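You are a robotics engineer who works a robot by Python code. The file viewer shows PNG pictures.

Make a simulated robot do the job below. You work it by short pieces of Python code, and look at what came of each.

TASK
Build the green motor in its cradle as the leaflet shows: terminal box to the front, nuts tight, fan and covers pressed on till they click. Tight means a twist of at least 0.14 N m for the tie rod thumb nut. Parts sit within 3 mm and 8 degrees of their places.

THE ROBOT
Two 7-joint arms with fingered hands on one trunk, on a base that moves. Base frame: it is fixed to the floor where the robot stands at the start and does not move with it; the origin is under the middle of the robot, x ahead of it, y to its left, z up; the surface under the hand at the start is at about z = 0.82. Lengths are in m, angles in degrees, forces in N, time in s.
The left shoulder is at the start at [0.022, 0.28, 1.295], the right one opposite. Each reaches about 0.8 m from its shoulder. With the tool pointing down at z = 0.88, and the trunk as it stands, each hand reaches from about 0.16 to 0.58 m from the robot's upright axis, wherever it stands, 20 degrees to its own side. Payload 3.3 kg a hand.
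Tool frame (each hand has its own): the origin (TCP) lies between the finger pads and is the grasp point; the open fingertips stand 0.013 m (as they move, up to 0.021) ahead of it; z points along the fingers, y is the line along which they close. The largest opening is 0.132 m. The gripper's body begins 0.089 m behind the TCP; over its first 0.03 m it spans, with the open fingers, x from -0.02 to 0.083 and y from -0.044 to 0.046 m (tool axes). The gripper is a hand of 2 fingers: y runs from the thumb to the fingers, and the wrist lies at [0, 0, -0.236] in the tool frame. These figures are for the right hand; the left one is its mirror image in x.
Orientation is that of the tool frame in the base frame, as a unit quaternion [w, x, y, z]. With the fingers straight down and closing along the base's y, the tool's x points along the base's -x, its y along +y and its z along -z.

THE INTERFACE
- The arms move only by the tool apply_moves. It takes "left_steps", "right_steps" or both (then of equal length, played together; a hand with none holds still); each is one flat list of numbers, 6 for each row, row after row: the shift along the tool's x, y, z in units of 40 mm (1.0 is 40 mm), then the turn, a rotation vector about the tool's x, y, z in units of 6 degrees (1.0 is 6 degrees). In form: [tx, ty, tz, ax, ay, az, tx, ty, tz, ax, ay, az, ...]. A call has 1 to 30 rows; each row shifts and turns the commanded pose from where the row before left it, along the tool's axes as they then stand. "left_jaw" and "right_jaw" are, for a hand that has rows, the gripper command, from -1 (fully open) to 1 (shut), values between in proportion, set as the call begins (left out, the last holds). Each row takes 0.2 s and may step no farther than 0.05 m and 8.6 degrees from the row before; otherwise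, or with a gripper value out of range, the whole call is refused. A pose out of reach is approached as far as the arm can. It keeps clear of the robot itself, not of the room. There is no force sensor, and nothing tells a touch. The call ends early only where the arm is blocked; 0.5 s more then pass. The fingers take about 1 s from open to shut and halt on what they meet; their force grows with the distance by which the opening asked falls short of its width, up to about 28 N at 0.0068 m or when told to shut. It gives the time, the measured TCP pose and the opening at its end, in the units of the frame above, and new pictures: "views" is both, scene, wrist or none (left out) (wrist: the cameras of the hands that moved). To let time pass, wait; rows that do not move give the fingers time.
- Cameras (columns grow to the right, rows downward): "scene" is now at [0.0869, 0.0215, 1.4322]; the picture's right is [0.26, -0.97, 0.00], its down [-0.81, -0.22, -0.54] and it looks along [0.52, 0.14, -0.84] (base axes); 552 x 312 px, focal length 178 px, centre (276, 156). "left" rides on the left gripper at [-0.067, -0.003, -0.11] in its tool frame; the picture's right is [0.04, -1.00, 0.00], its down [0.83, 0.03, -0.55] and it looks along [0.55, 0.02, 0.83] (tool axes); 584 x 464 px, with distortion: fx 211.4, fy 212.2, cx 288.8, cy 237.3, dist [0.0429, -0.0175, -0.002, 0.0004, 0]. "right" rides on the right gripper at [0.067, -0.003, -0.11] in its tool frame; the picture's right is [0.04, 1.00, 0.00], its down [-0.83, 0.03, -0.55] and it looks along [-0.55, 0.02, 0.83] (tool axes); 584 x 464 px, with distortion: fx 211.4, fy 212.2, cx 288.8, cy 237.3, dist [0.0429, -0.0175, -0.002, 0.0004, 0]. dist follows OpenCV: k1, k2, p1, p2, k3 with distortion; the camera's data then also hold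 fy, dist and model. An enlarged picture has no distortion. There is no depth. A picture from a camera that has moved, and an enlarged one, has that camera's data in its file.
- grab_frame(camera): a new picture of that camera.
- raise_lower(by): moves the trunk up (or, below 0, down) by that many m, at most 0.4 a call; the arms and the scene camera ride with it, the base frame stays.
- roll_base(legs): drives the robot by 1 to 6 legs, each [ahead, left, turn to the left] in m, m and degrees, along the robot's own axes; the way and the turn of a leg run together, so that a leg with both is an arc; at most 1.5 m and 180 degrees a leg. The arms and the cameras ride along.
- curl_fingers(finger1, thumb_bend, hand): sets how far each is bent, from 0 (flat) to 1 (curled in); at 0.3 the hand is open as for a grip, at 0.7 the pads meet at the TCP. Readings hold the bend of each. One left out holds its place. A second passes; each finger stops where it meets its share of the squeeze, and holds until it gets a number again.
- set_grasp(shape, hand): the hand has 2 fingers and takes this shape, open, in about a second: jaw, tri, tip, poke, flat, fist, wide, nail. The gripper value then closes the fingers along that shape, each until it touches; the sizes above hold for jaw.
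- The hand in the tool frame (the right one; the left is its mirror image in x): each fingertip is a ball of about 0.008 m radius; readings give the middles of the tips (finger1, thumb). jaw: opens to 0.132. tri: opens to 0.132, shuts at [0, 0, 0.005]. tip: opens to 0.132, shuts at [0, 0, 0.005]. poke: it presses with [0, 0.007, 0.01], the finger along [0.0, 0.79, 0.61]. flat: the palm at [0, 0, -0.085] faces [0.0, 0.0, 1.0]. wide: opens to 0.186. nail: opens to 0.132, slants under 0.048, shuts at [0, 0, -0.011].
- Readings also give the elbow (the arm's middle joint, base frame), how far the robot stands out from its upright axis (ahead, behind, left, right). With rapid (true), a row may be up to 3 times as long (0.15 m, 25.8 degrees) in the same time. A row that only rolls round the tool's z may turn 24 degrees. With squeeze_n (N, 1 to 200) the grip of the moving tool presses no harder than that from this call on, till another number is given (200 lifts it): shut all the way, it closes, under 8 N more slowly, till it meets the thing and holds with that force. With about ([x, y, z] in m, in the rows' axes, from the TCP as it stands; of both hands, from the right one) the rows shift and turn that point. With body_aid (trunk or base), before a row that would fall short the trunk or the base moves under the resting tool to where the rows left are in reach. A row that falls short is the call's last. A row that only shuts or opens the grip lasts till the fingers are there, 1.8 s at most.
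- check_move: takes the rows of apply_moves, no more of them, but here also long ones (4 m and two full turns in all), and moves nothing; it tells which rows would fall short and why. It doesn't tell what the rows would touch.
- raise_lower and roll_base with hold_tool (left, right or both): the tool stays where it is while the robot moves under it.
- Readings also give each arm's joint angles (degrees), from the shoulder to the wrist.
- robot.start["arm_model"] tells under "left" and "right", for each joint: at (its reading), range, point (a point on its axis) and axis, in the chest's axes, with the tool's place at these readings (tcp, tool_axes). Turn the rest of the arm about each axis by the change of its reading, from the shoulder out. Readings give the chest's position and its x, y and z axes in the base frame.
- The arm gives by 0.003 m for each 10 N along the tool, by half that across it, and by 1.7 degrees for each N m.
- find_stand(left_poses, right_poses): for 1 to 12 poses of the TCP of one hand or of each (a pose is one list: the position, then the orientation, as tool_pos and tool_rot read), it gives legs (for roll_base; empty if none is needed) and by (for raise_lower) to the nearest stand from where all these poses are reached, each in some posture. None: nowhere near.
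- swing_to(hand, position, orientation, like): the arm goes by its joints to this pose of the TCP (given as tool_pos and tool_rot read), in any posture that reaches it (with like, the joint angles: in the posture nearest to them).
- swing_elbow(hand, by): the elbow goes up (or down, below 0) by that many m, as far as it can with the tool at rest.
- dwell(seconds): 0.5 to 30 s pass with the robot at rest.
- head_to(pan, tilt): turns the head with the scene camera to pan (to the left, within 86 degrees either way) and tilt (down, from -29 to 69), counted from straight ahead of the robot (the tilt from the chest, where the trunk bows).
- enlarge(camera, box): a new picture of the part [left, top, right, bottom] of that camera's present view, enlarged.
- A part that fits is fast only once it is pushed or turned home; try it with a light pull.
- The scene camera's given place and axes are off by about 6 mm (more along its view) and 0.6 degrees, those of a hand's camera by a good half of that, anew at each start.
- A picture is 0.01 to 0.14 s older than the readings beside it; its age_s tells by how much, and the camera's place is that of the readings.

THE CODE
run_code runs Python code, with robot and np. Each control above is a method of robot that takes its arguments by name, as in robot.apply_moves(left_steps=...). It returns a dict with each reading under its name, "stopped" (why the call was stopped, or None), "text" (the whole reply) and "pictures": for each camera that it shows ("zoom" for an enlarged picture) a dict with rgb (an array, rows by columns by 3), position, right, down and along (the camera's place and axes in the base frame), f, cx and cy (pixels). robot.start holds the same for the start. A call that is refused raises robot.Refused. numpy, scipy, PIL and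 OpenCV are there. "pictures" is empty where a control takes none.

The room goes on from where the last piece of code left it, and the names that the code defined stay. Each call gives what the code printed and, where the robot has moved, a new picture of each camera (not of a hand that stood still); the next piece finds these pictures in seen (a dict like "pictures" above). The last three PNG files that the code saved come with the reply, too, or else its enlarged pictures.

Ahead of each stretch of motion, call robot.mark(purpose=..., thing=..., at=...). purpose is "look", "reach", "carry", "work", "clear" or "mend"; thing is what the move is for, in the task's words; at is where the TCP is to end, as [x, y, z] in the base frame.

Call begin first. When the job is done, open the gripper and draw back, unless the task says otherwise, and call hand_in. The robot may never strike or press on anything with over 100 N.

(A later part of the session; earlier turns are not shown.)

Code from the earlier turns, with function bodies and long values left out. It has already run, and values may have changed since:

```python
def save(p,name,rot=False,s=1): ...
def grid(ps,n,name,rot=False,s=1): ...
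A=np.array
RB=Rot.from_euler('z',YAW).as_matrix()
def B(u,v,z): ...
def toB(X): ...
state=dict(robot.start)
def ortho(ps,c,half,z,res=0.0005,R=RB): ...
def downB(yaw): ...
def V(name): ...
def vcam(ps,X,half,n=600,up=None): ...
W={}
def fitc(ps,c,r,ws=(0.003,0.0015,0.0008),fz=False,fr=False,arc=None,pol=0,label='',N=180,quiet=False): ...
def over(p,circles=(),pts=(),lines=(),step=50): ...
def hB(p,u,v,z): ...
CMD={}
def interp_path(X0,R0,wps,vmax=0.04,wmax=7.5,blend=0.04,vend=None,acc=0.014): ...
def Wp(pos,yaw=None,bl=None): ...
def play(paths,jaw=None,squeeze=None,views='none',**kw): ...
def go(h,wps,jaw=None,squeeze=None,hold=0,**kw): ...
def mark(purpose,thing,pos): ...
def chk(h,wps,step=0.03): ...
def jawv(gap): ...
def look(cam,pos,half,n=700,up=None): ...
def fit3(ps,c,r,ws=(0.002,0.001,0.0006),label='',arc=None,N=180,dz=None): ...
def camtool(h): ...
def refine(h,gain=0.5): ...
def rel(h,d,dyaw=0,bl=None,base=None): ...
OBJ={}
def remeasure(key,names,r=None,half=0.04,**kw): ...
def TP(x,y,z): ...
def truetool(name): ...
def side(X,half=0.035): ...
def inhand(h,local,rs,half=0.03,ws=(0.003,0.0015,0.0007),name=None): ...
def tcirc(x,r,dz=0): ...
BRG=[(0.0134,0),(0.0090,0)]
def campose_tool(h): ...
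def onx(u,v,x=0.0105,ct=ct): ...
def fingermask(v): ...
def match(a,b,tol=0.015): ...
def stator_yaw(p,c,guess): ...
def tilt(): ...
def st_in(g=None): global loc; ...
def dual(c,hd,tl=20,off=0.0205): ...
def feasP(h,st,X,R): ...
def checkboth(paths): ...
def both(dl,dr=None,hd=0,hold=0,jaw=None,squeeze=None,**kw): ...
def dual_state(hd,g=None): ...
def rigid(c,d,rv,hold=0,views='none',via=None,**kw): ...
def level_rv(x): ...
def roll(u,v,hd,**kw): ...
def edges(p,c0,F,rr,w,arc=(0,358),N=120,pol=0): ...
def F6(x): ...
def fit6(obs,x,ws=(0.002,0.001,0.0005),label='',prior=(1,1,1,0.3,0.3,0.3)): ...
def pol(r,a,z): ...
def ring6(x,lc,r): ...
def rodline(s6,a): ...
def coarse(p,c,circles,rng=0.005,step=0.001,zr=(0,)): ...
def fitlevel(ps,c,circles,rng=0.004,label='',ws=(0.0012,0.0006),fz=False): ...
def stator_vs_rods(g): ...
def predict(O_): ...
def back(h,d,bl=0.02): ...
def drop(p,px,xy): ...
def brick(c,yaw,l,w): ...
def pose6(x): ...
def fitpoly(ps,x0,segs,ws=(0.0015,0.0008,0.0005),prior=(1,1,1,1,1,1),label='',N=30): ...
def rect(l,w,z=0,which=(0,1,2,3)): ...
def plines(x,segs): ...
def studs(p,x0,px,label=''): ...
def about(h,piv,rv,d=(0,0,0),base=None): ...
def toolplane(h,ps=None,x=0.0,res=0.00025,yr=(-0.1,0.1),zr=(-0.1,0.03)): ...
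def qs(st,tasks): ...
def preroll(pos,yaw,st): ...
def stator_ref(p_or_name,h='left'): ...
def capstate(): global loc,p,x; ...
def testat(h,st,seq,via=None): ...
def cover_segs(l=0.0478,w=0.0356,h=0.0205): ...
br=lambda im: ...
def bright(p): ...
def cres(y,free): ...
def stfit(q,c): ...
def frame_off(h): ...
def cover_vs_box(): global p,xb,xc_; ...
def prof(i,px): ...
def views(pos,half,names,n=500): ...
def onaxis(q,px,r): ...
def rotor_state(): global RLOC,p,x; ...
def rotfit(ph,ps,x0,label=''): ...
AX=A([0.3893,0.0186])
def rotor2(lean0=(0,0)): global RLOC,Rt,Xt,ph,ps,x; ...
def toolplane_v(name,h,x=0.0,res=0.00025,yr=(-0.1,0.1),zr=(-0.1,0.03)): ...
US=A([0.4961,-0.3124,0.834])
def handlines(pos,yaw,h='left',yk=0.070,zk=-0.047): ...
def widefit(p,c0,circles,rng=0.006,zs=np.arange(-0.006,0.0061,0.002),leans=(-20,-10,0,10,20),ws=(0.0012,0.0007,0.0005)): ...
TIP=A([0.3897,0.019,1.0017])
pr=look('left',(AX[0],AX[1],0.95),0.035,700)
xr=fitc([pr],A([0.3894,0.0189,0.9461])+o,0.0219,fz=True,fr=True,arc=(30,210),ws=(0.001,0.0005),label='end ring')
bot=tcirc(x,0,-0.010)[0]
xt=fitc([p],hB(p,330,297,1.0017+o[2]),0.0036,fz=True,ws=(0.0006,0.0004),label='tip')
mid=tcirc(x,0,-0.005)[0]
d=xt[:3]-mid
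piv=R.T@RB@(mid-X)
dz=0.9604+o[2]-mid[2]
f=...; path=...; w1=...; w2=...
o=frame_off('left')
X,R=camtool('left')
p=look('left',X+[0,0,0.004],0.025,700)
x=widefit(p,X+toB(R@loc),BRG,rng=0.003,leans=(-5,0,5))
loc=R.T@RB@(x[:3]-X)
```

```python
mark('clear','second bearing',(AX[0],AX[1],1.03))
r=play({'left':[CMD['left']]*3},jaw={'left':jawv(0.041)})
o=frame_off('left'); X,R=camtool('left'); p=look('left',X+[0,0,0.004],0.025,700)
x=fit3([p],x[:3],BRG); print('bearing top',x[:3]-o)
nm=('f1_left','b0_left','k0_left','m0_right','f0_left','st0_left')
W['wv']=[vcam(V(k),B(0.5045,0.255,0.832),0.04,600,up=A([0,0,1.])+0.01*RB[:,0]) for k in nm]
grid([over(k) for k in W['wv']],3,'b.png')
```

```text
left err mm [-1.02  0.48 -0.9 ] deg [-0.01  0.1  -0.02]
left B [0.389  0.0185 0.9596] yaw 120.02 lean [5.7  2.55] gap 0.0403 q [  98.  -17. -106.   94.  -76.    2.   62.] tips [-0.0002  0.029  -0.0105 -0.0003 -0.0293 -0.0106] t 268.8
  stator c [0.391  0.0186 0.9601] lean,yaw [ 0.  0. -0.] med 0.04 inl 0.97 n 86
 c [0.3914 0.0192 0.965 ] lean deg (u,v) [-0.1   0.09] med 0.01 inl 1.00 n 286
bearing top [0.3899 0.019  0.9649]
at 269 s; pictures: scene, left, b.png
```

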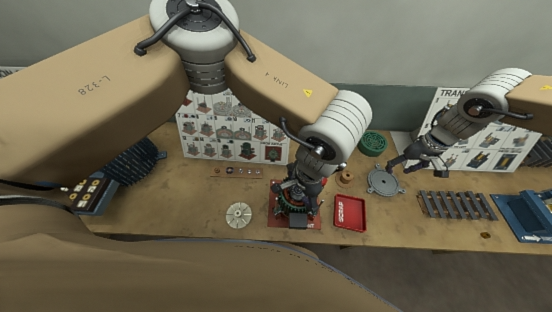

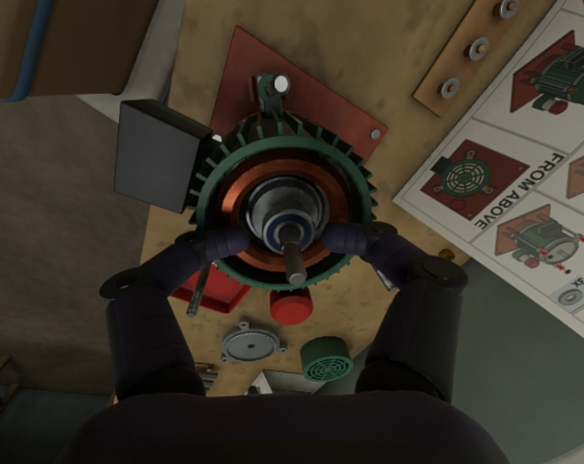

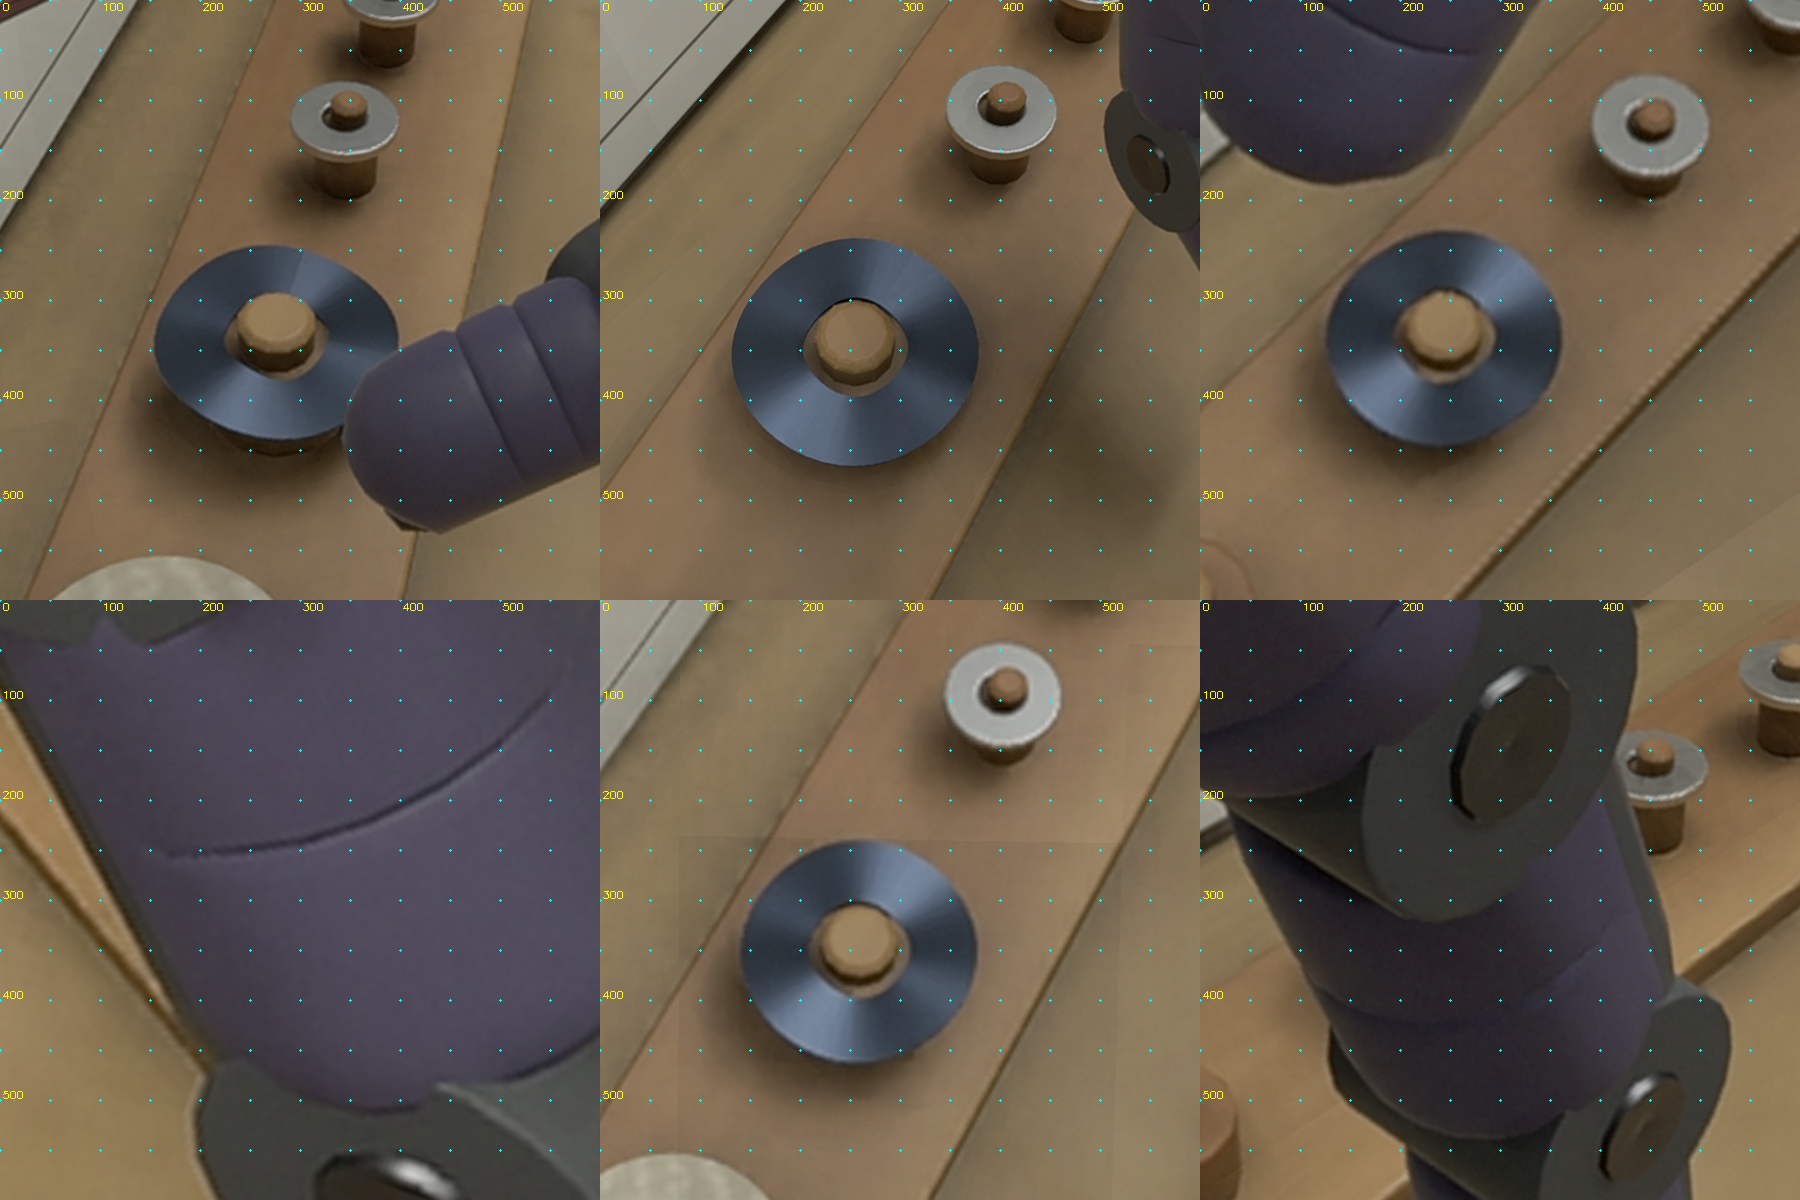

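```python
ps=[vcam(V(k),B(0.5045,0.266,0.835),0.022,600) for k in ('f1_left','b0_left','k0_left','f0_left')]
xw=fitc(ps,OBJ['wave'][:3],0.0155,ws=(0.001,0.0005),label='wave outer'); xi=fitc(ps,xw[:3],0.0066,ws=(0.0008,0.0004),label='wave inner')
SW=[]
for v in (0.222,0.189,0.156):
    ps=[vcam(V(k),B(0.505,v,0.835),0.014,500) for k in ('f1_left','b0_left','f0_left','k0_left','m0_right')]
    c=coarse(ps[0],A([0.505,v,0.836]),[(0.0075,0)],rng=0.003,step=0.0005)
    x1=fitc(ps,c,0.0075,ws=(0.0008,0.0004),label='washer'); SW.append(x1); PSW=ps
    if v==0.222: ims=[over(q,[x1]) for q in ps[:3]]
X,R=camtool('left'); tips=A(state['left_fingertips'])
nl=[look('left',X+toB(R@(t+[0,0,0.005])),0.014,500,up=-R[:,2]) for t in tips]
marks=lambda t:[X+toB(R@A([xx,t[1]-np.sign(t[1])*dy,zz])) for xx,dy,zz in [(0,0,t[2]),(0,0.004,-0.0005),(-0.004,0.004,-0.0005)]]
grid(ims+[over(bright(q),pts=marks(t)) for q,t in zip(nl,tips)],3,'a.png')
```

```text
wave outer c [0.5048 0.2656 0.8362] dia 0.0308 med 0.10 inl 0.87 n 603
wave inner c [0.5047 0.2657 0.8366] dia 0.0128 med 0.12 inl 0.88 n 574
washer c [0.5062 0.2226 0.8362] dia 0.0158 med 0.08 inl 0.92 n 759
washer c [0.5065 0.1898 0.8359] dia 0.0154 med 0.15 inl 0.78 n 699
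washer c [0.5069 0.1582 0.8366] dia 0.0153 med 0.14 inl 0.78 n 758
at 269 s; pictures: a.png
```

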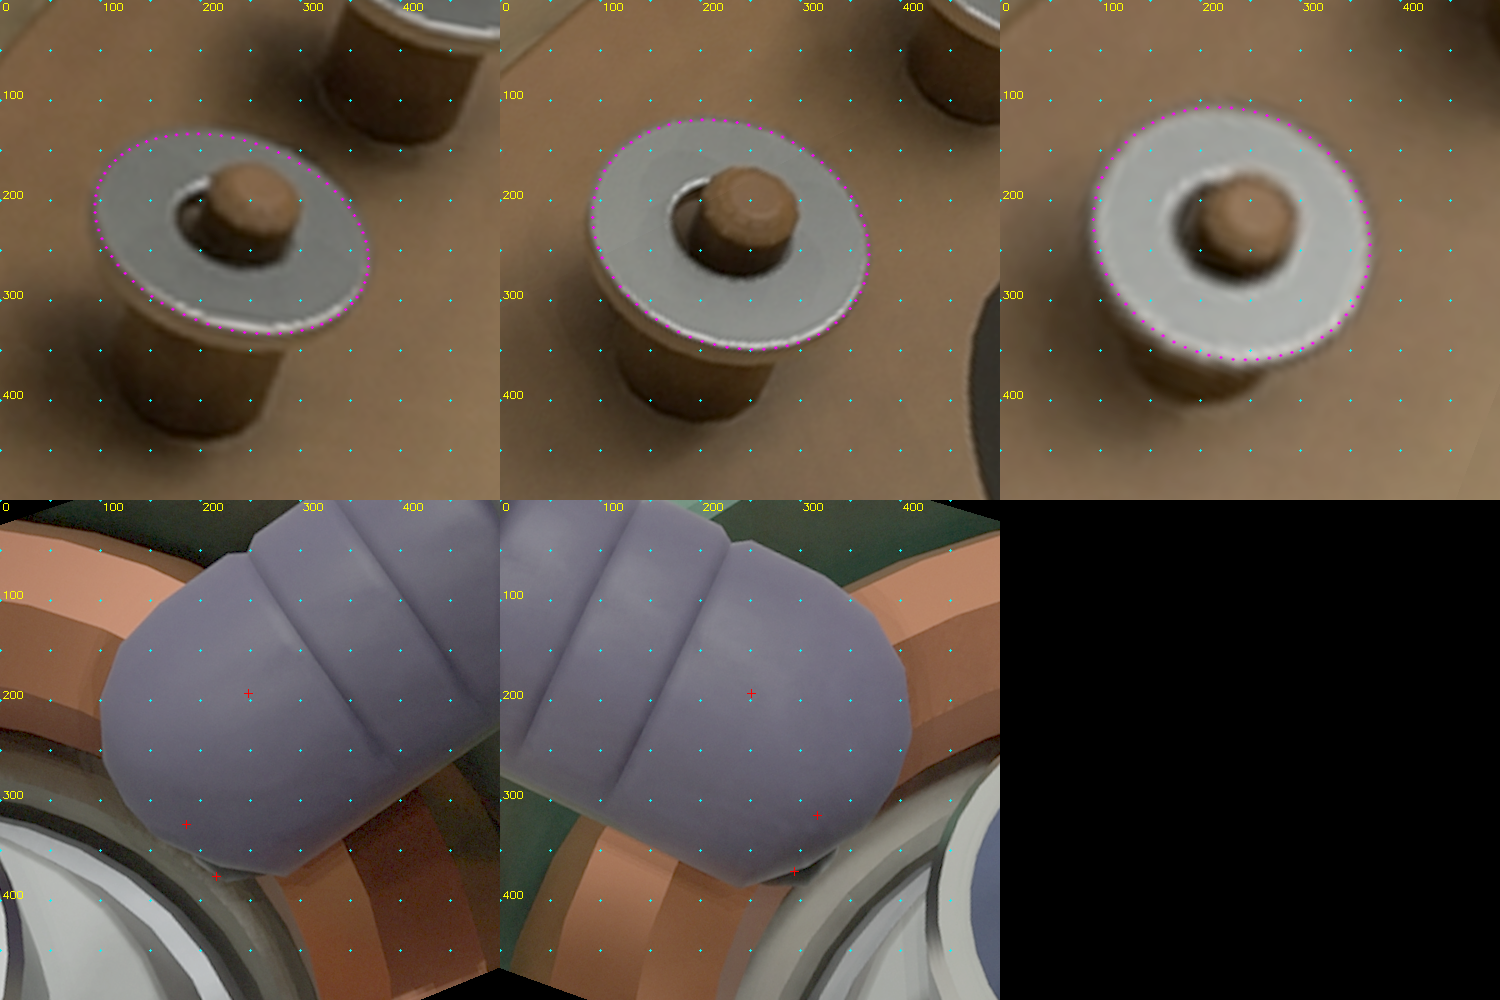

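```python
q=vcam(V('k0_scene'),B(0.56,0.25,0.824),0.24,1200)
WV=xw[:3].copy(); WVC=[(0.0154,0),(0.0064,0.0003)]
im=ortho(V('k0_scene'),(0.55,0.25),(0.04,0.24),0.824,res=0.0004); save(im,'b.png')
refine('left',0.7)
wps=[rel('left',(0,0,0.065),bl=0.02),Wp((0.47,0.2,1.02),120,0.05),Wp((WV[0]-0.005,WV[1],0.92),120,0.03),Wp((WV[0],WV[1],0.848),120)]
r=chk('left',wps)
if 'every row' in r['text']:
    mark('reach','wave washer',(WV[0],WV[1],0.8335))
    r=go('left',wps,vend=0.008,acc=0.012)
    X,R=camtool('left'); p=look('left',WV,0.025,700); xl=fitlevel([p],WV,WVC,rng=0.004,label='wave'); d=xl[:3]-X; print('wave - TCP',d,R.T@RB@d)
    save(over(p,[np.r_[xl[:3],0.0154]]),'a.png')
```

```text
16 rows: every row is in reach
left err mm [-1.02  0.97 -2.3 ] deg [ 0.23  0.11 -0.18]
left B [0.5038 0.2666 0.8457] yaw 119.82 lean [-0.11  0.23] gap 0.0403 q [  88.   32. -123.  100.  -56.   -8.   18.] tips [-0.0002  0.029  -0.0105 -0.0003 -0.0293 -0.0106] t 272.3
wave c [0.5045 0.266  0.8371] lean,yaw [-0.  0. -0.] med 0.10 inl 0.85 n 218
wave - TCP [ 0.0008 -0.0002 -0.0096] [ 0.0006 -0.0005  0.0096]
at 272 s; pictures: scene, left, b.png, a.png
```

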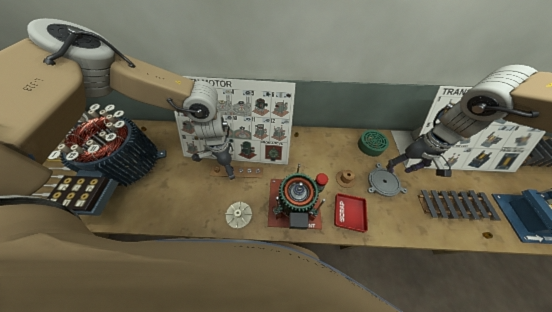

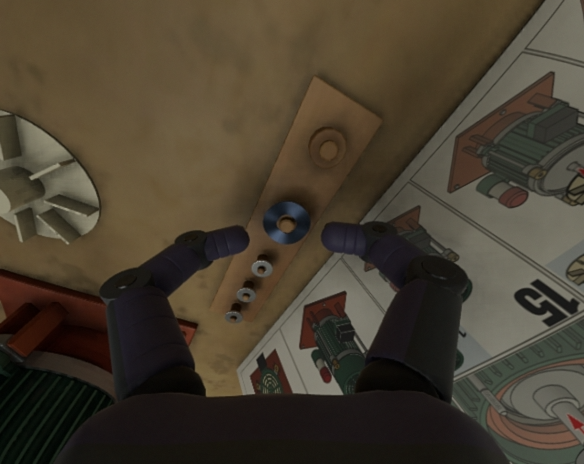

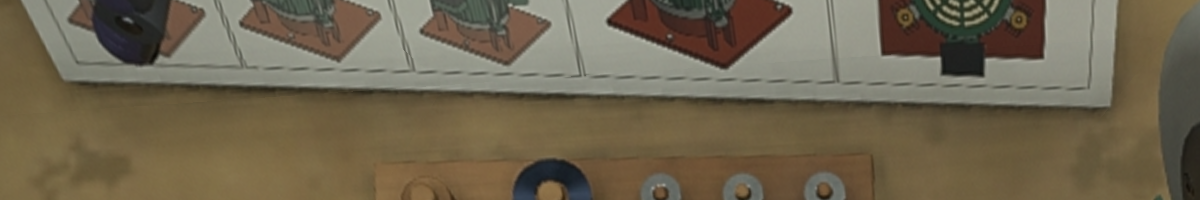

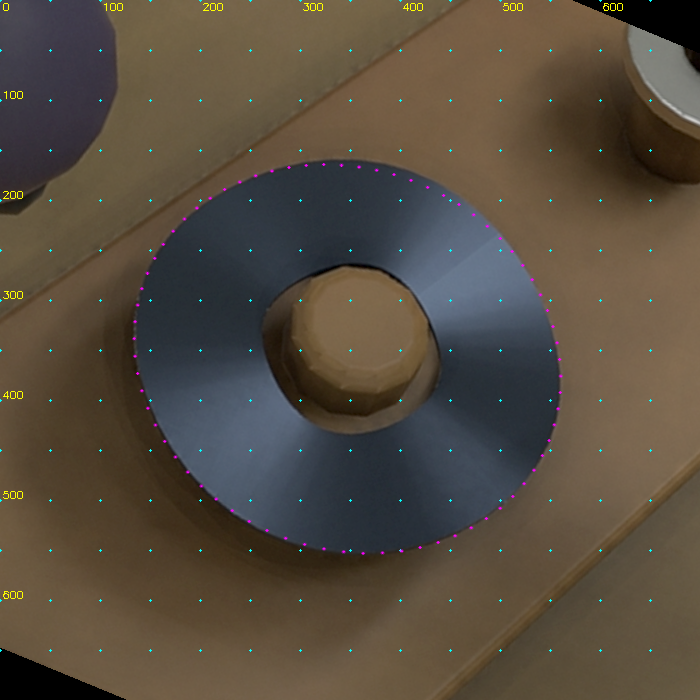

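```python
q=look('left',SW[0][:3],0.014,500); xs0=fitlevel([q],SW[0][:3],[(0.0079,0)],rng=0.003,label='small'); o=xs0[:3]-SW[0][:3]; print('frame',o,'true TCP',X-o)
xw2=fitc([p],np.r_[xl[:2],0.8362+o[2]],0.0154,fz=True,fr=True,ws=(0.001,0.0005)); d=xw2[:3]-X; print(d)
dz=0.8336-(X[2]-o[2]); print(dz)
r=go('left',[rel('left',(d[0],d[1],dz))],vmax=0.005,acc=0.005,vend=0.003)
X,R=camtool('left'); q=look('left',SW[0][:3],0.014,500); xs0=fitlevel([q],SW[0][:3],[(0.0079,0)],rng=0.003,label='small'); o=xs0[:3]-SW[0][:3]; print('true TCP',X-o)
if abs(X[2]-o[2]-0.8336)<0.0009:
    r=go('left',[],hold=6,jaw=1,squeeze=5)
    p,x,loc,ax=inhand('left',(0,0,-0.0026),WVC[:1],ws=(0.002,0.001,0.0006))
    save(over(p,lines=[tcirc(x,*c) for c in WVC]),'a.png')
```

```text
small c [0.5059 0.2233 0.8376] lean,yaw [-0.  0. -0.] med 0.02 inl 1.00 n 111
frame [-0.0003  0.0007  0.0014] true TCP [0.504  0.2655 0.8453]
 c [0.5045 0.2662 0.8376] dia 0.0308 med 0.13 inl 0.88 n 180
[ 0.0007 -0.     -0.0091]
-0.011714580489146975
left err mm [-0.91 -0.25 -0.79] deg [ 0.32  0.04 -0.08]
left B [0.5046 0.2654 0.8355] yaw 119.92 lean [-0.04  0.32] gap 0.0403 q [  86.   31. -124.   98.  -55.   -9.   18.] tips [-0.0002  0.029  -0.0105 -0.0003 -0.0293 -0.0106] t 274.0
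small c [0.506  0.2225 0.8374] lean,yaw [-0.  0. -0.] med 0.03 inl 1.00 n 119
true TCP [0.5048 0.2649 0.8353]
at 274 s; pictures: scene, left, 1914_zoom.png, 1918_zoom.png
```

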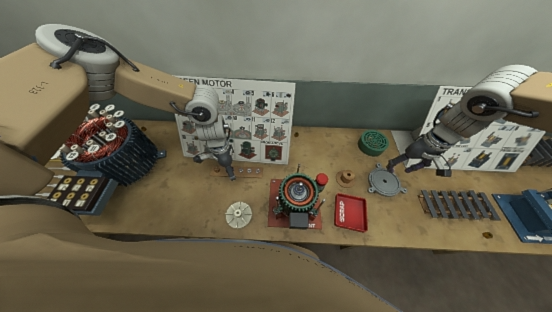

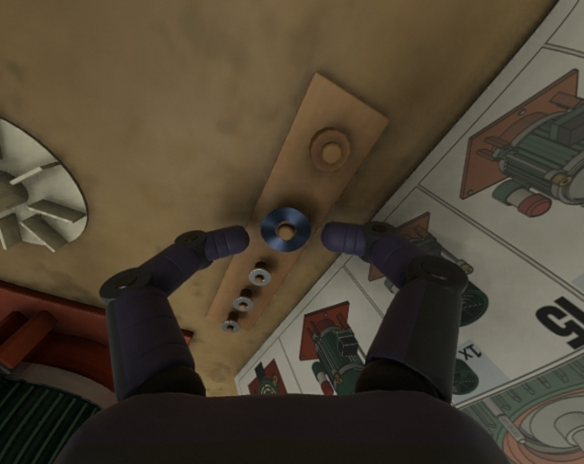

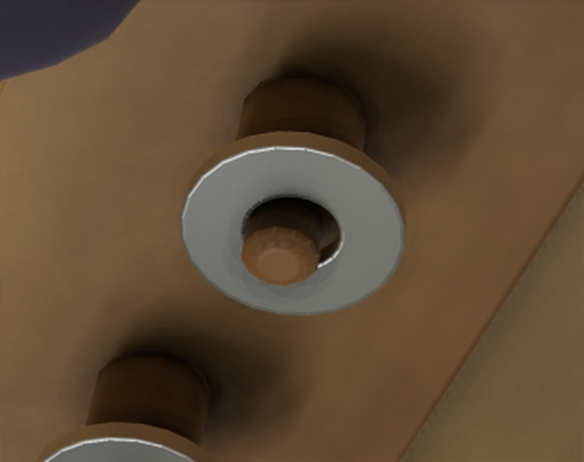

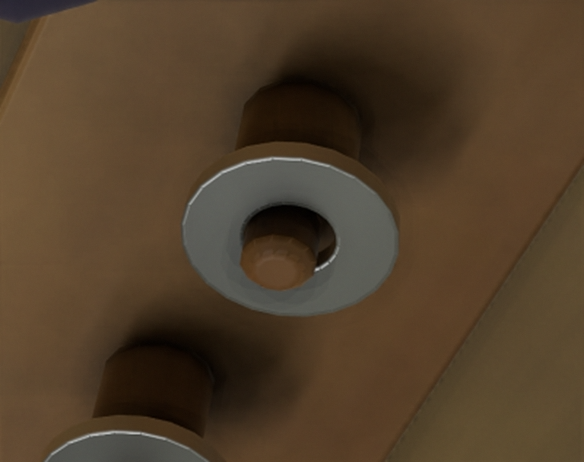

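```python
r=play({'left':[rel('left',(0,0.0006,-0.002))]*7},jaw={'left':1},squeeze=5)
X,R=camtool('left'); q=look('left',SW[0][:3],0.014,500); xs0=fitlevel([q],SW[0][:3],[(0.0079,0)],rng=0.003,label='small'); o=xs0[:3]-SW[0][:3]; print('true TCP',X-o)
p,x,loc,ax=inhand('left',(0,0,-0.0026),WVC[:1],ws=(0.002,0.001,0.0006))
save(over(p,lines=[tcirc(x,*c) for c in WVC]),'a.png')
```

```text
left err mm [-1.79  0.93 -0.59] deg [ 0.32  0.04 -0.08]
left B [0.5037 0.2672 0.8337] yaw 119.92 lean [-0.04  0.32] gap 0.0239 q [  86.   31. -124.   98.  -55.   -9.   17.] tips [ 0.      0.0192 -0.0105  0.0001 -0.0217 -0.0107] t 275.5
small c [0.5068 0.2239 0.8372] lean,yaw [-0.  0. -0.] med 0.03 inl 1.00 n 120
true TCP [0.5041 0.2649 0.8333]
 c [0.5073 0.2645 0.833 ] lean deg (u,v) [-3.54  4.82] med 0.08 inl 0.89 n 150
in hand [ 0.0027 -0.0013  0.0013] axis [-0.1076  0.0102 -0.9941]
at 276 s; pictures: scene, left, a.png
```

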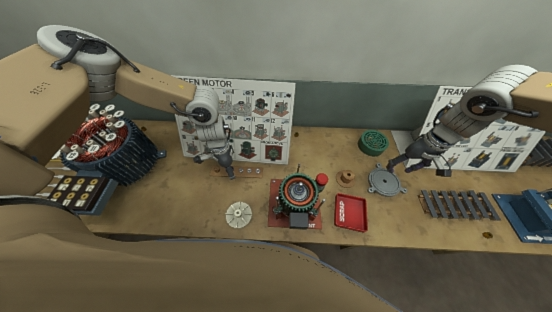

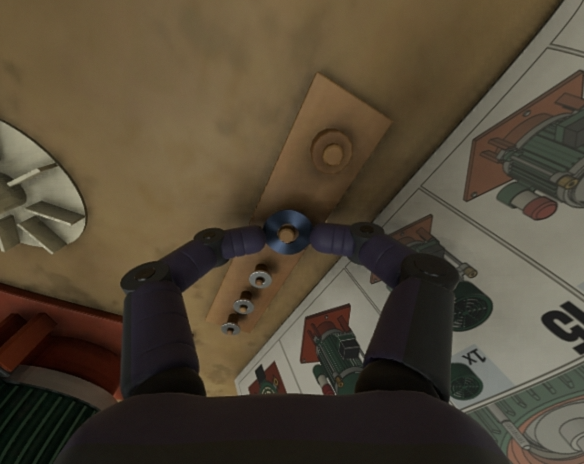

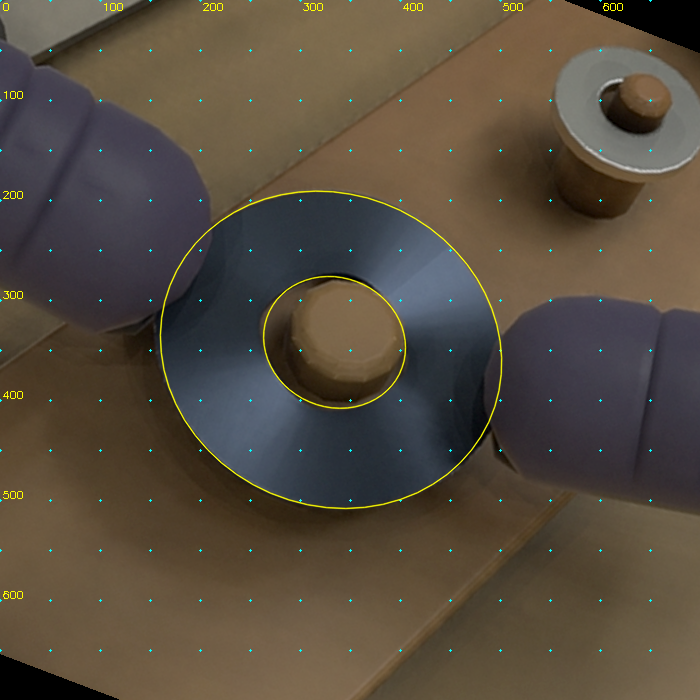

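```python
mark('carry','wave washer',(AX[0],AX[1],0.966))
def wave_in():
    global p,xl,loc
    X,R=camtool('left'); c=X+toB(R@A([0,-0.0012,-0.003])); p=look('left',c,0.025,700)
    xl=fitlevel([p],c,WVC[:1],rng=0.002,label='wave',fz=True); loc=R.T@RB@(xl[:3]-X); print('in tool',loc)
wave_in(); p0=p; x0_=xl
r=go('left',[rel('left',(0,0,0.018))],vmax=0.007,acc=0.004,vend=0.007)
wave_in()
grid([over(p0,[np.r_[x0_[:3],0.0154]]),over(p,[np.r_[xl[:3],0.0154]])],2,'a.png')
```

```text
wave c [0.5062 0.2667 0.8373] lean,yaw [-0.  0. -0.] med 0.18 inl 0.73 n 99
in tool [ 0.0002 -0.0015 -0.003 ]
left err mm [-1.25 -0.56 -1.59] deg [ 0.25 -0.05 -0.08]
left B [0.5043 0.2657 0.8507] yaw 119.92 lean [0.05 0.25] gap 0.0235 q [  88.   32. -122.  101.  -57.   -8.   19.] tips [ 0.0007  0.0195 -0.0101  0.0001 -0.0217 -0.0107] t 276.5
wave c [0.5053 0.2667 0.8541] lean,yaw [-0.  0. -0.] med 0.18 inl 0.75 n 97
in tool [ 0.     -0.0013 -0.003 ]
at 276 s; pictures: scene, left, a.png
```

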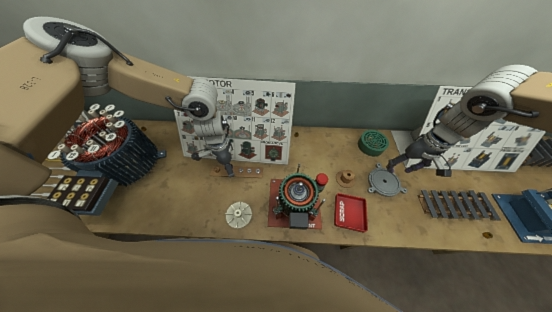

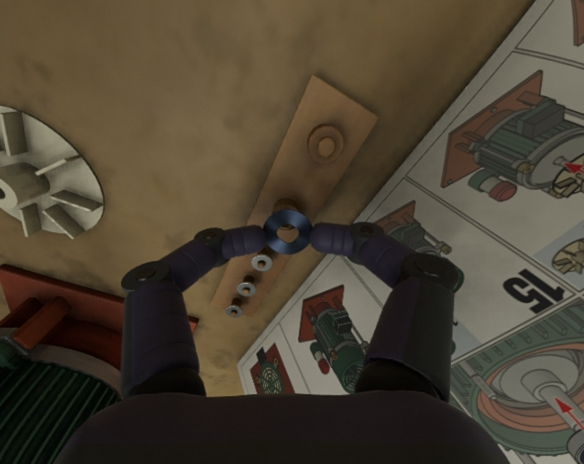

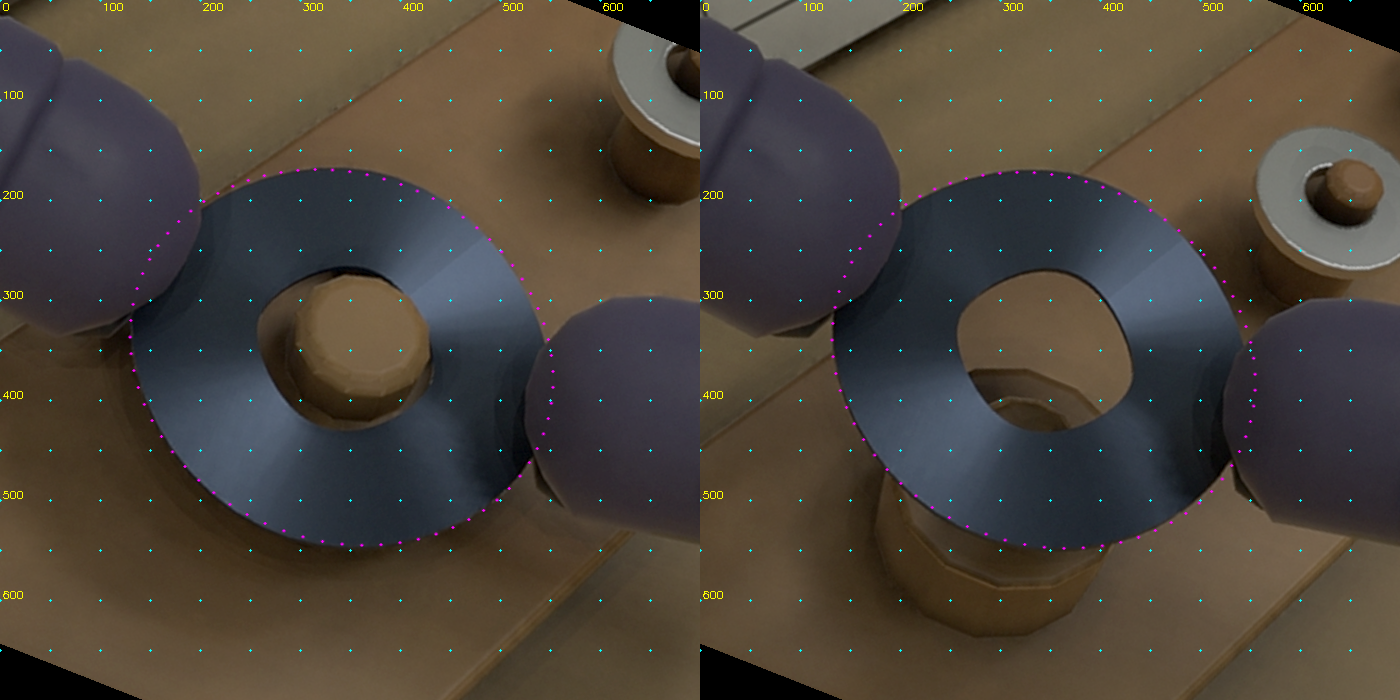

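```python
R=downB(120); off=toB(R@loc); X=toB(CMD['left'][0]); tg=(TIP[0]-off[0]+0.001,TIP[1]-off[1])
wps=[Wp((X[0]-0.01,X[1]-0.01,0.95),120,0.05),Wp((0.44,0.12,1.035),120,0.04),Wp((*tg,1.035),120,0.015),Wp((*tg,1.009),120)]
r=go('left',wps,vend=0.007,acc=0.012)
wave_in(); o=frame_off('left')
pr=look('left',(AX[0],AX[1],0.985),0.035,800); xb_=fit3([pr],A([0.3899,0.019,0.9649])+o,[(0.0134,0,(30,210)),(0.009,0,(30,210))],ws=(0.001,0.0005),label='bearing')
d=TIP+o-xl[:3]; print('tip - washer',d)
save(over(pr,[np.r_[xl[:3],0.0154],np.r_[TIP+o,0.0037],np.r_[TIP+o-[0,0,0.022],0.0055]],lines=[tcirc(xb_,0.0134)]),'a.png')
```

```text
left err mm [ 0.16 -1.59 -0.7 ] deg [ 0.32  0.04 -0.08]
left B [0.3897 0.0168 1.0083] yaw 119.92 lean [-0.04  0.32] gap 0.0235 q [ 109.  -12. -105.   98.  -69.   16.   62.] tips [ 0.0004  0.0185 -0.0125 -0.0004 -0.0233 -0.0113] t 280.1
wave c [0.3922 0.0176 1.0131] lean,yaw [-0.  0.  0.] med 0.14 inl 0.75 n 89
in tool [ 0.0005 -0.0027 -0.003 ]
  stator c [0.3897 0.0185 0.9611] lean,yaw [ 0. -0. -0.] med 0.02 inl 0.96 n 76
bearing c [0.3902 0.019  0.9655] lean deg (u,v) [ 0.77 -1.  ] med 0.02 inl 1.00 n 360
tip - washer [-0.0023  0.0015 -0.0102]
at 280 s; pictures: scene, left, a.png
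```

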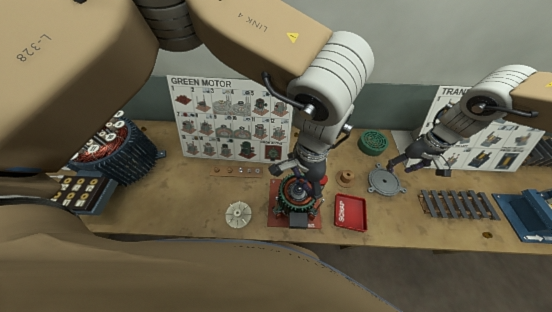

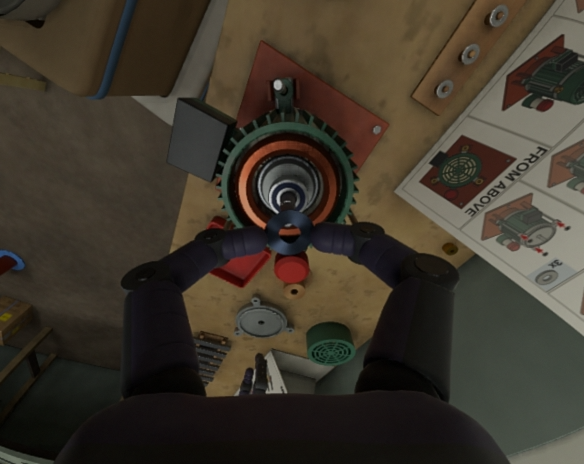

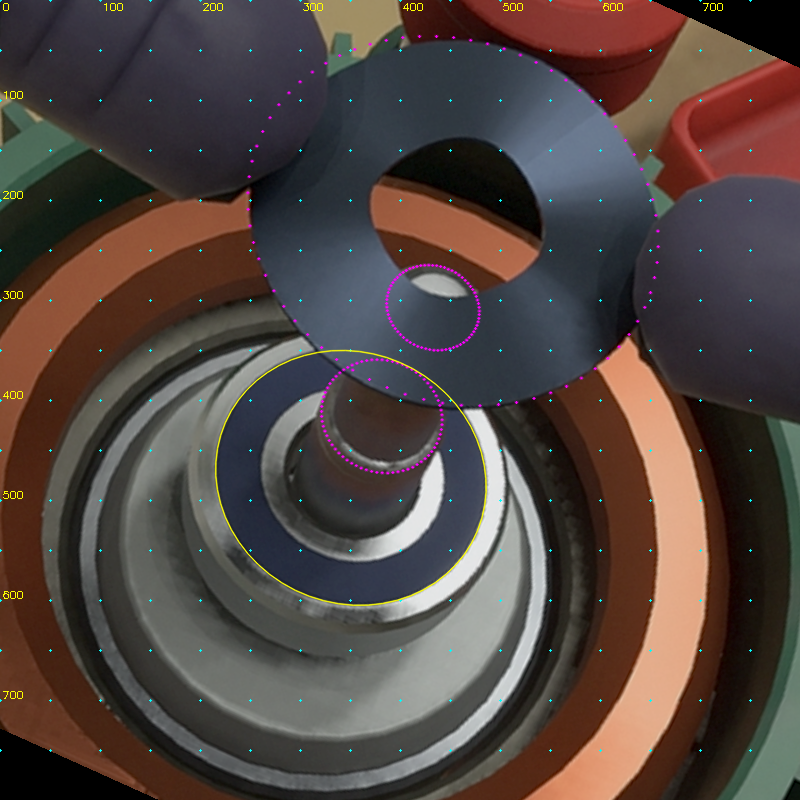

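```python
r=go('left',[rel('left',(d[0]+0.0001,d[1],-0.005),bl=0.002),rel('left',(d[0]+0.0001,d[1],-0.026))],vmax=0.007,acc=0.004)
wave_in(); o=frame_off('left'); d=TIP+o-xl[:3]; print('tip - washer',d)
save(over(p,[np.r_[xl[:3],0.0154],np.r_[TIP+o,0.0037],np.r_[TIP[:2]+o[:2],xl[2],0.0057]]),'a.png')
```

```text
left err mm [ 0.37 -0.37 -0.5 ] deg [ 0.32  0.04 -0.08]
left B [0.3877 0.0195 0.9825] yaw 119.92 lean [-0.04  0.32] gap 0.0237 q [ 106.  -12. -108.   97.  -68.   12.   62.] tips [-0.0007  0.0181 -0.0108 -0.0004 -0.0233 -0.0113] t 281.4
wave c [0.3891 0.0196 0.9853] lean,yaw [0. 0. 0.] med 0.15 inl 0.87 n 83
in tool [ 0.0003 -0.0026 -0.003 ]
  stator c [0.3891 0.0178 0.9598] lean,yaw [0. 0. 0.] med 0.02 inl 1.00 n 92
tip - washer [ 0.0002 -0.0012  0.0163]
at 281 s; pictures: scene, left, a.png
```

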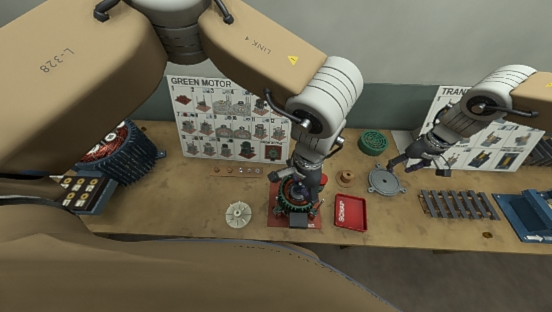

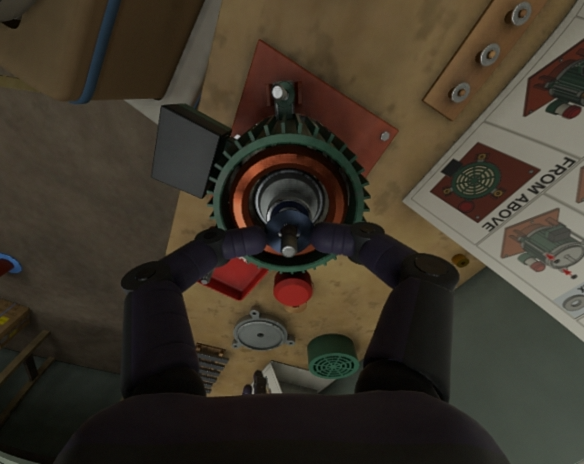

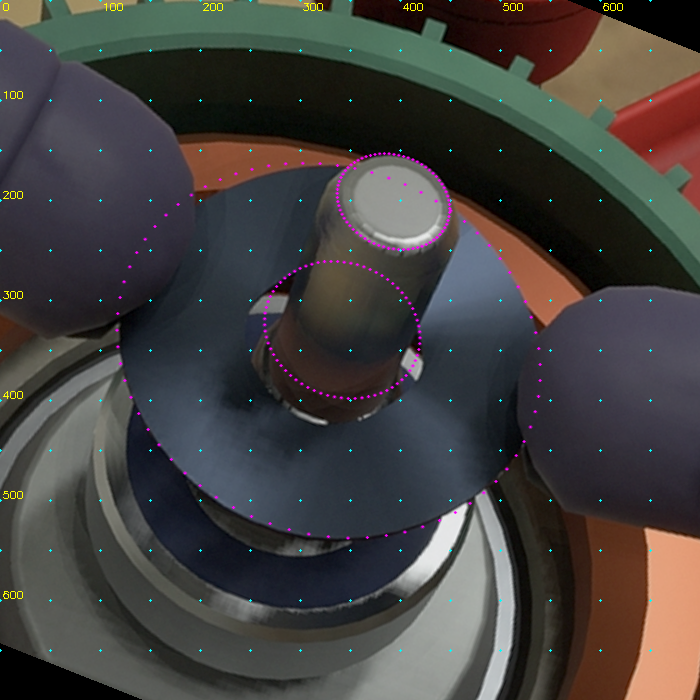

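```python
r=play({'left':[rel('left',q) for q in [(0.0002,-0.0011,-0.001),(0.0002,-0.0011,-0.004),(0.0002,-0.0011,-0.009),(0.0002,-0.0011,-0.014),(0.0002,-0.0011,-0.0168)]]})
wave_in(); o=frame_off('left'); print('washer',xl[:3]-o); p0=p
if abs(loc[0])<0.0015 and xl[2]-o[2]<0.971:
    mark('clear','wave washer',(AX[0],AX[1],1.03))
    r=play({'left':[CMD['left']]*3},jaw={'left':jawv(0.038)})
    o=frame_off('left'); p=look('left',xl[:3],0.025,700)
    x=fitc([p],np.r_[AX+o[:2],0.9665+o[2]],0.0154,fz=True,fr=True,ws=(0.001,0.0005),label='wave'); print(x[:3]-o)
grid([over(p0),over(p,[x] if len(x)==4 else [])],2,'a.png')
```

```text
left err mm [ 0.44 -0.58 -0.7 ] deg [ 0.16  0.02 -0.18]
left B [0.388  0.0181 0.9655] yaw 119.82 lean [-0.02  0.16] gap 0.0234 q [ 103.  -13. -110.   96.  -66.   10.   61.] tips [-0.0002  0.0196 -0.0111 -0.0004 -0.0217 -0.0112] t 282.7
wave c [0.3898 0.0184 0.9674] lean,yaw [ 0. -0.  0.] med 0.13 inl 0.84 n 68
in tool [ 0.0001 -0.002  -0.003 ]
  stator c [0.39   0.0183 0.9594] lean,yaw [ 0. -0. -0.] med 0.03 inl 0.94 n 83
washer [0.3893 0.0185 0.968 ]
left err mm [ 0.44 -0.58 -0.6 ] deg [ 0.32  0.04 -0.18]
left B [0.388  0.0181 0.9656] yaw 119.82 lean [-0.04  0.32] gap 0.0355 q [ 103.  -13. -110.   96.  -66.   10.   61.] tips [ 0.0003  0.0272 -0.0108  0.0008 -0.0281 -0.0113] t 284.3
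  stator c [0.3901 0.0183 0.9593] lean,yaw [-0. -0.  0.] med 0.03 inl 0.95 n 92
wave c [0.3901 0.0182 0.9659] dia 0.0308 med 0.14 inl 0.81 n 134
[0.3895 0.0183 0.9665]
at 284 s; pictures: scene, left, a.png
```

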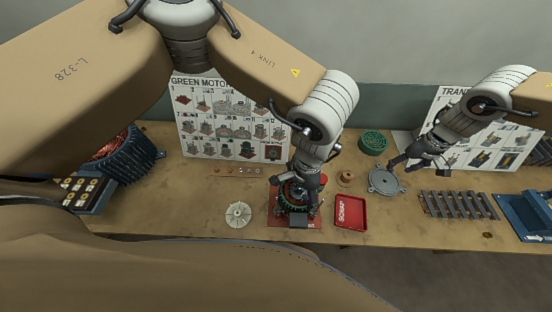

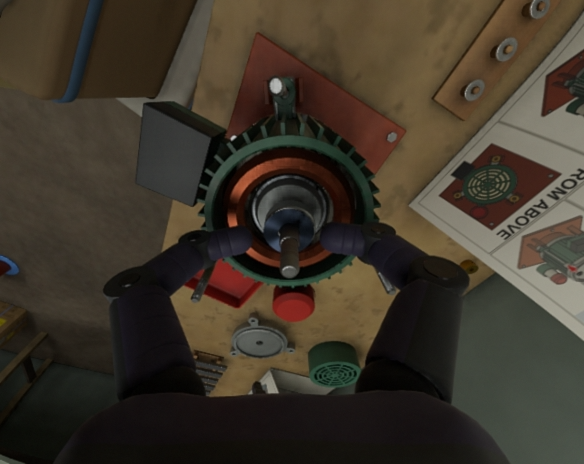

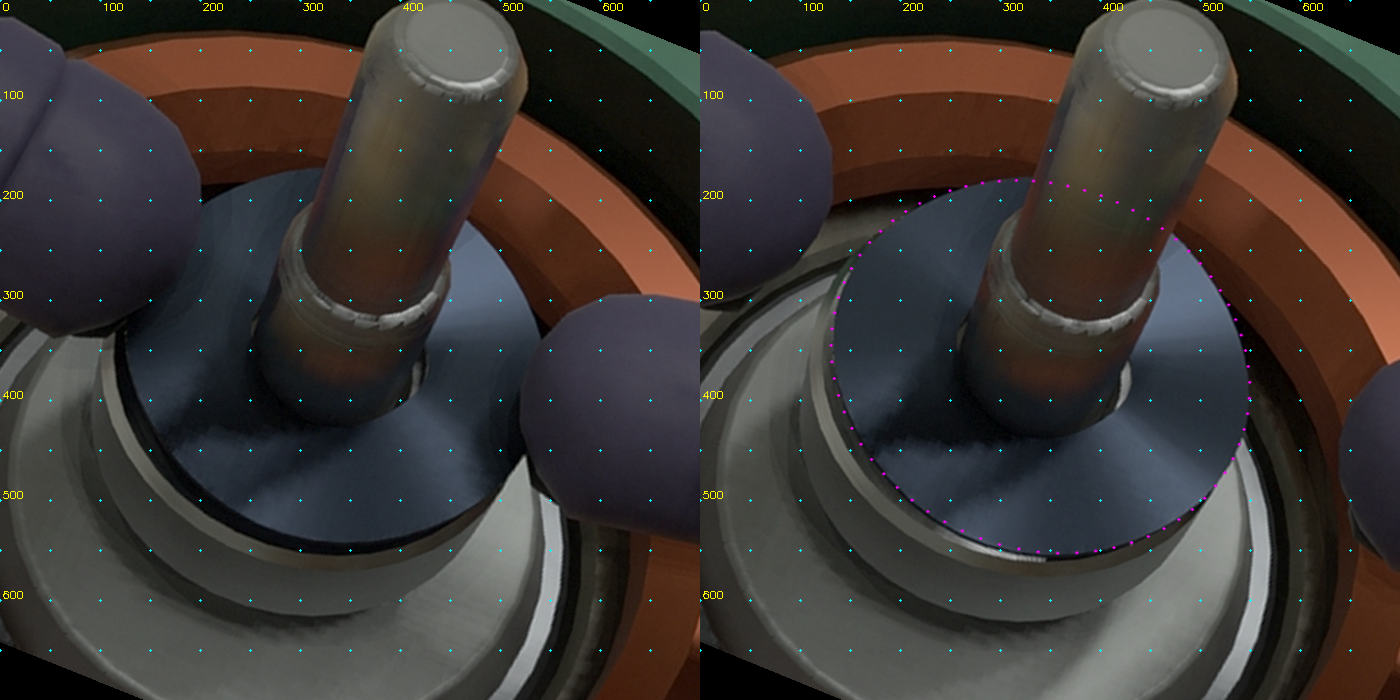

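```python
USC=[(0.0559,0),(0.0458,0.0049),(0.0073,0)]
refine('right',0.8)
pL=interp_path(*CMD['left'],[rel('left',(0,0,0.062),bl=0.02),Wp((0.46,0.18,1.02),105,0.04),Wp((0.495,0.2226,0.91),90)])
pR=interp_path(*CMD['right'],[Wp((US[0],US[1],0.8345),3)],vmax=0.014,acc=0.004)
print(len(pL),len(pR))
if checkboth({'left':pL,'right':pR}):
    mark('reach','upper end shield',(US[0],US[1],0.8335))
    r=play({'left':pL,'right':pR},jaw={'right':-1})
    X,R=camtool('right'); p=look('right',US,0.085,900); xl=fitlevel([p],US,USC,rng=0.005,label='shield'); d=xl[:3]-X; print(d,R.T@RB@d)
    save(over(p,[np.r_[xl[:2],xl[2]+dz,r_] for r_,dz in USC]),'a.png')
```

```text
11 10
every row is in reach
left err mm [-2.6  -0.75  0.4 ] deg [ 0.27  0.21 -0.2 ]
left B [0.4924 0.2218 0.9104] yaw 89.80 lean [-0.21  0.27] gap 0.0358 q [ 101.   24. -125.  109.  -58.   -0.    3.] tips [ 0.0003  0.0272 -0.0108  0.0008 -0.0281 -0.0113] t 287.6
right err mm [ 0.5   0.52 -1.2 ] deg [-0.13 -0.1  -0.18]
right B [ 0.4966 -0.3119  0.8333] yaw 2.82 lean [ 0.1  -0.13] gap 0.1319 q [  84.   21. -124.   59.  -56.   12.   28.] tips [ 0.      0.074   0.005  -0.0002 -0.0737  0.0043] t 287.6
shield c [ 0.4974 -0.3121  0.8341] lean,yaw [-0.  0. -0.] med 0.04 inl 0.97 n 265
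[-0.001  -0.0009  0.0001] [ 0.0011 -0.0008 -0.0001]
at 288 s; pictures: scene, right, left, a.png
```

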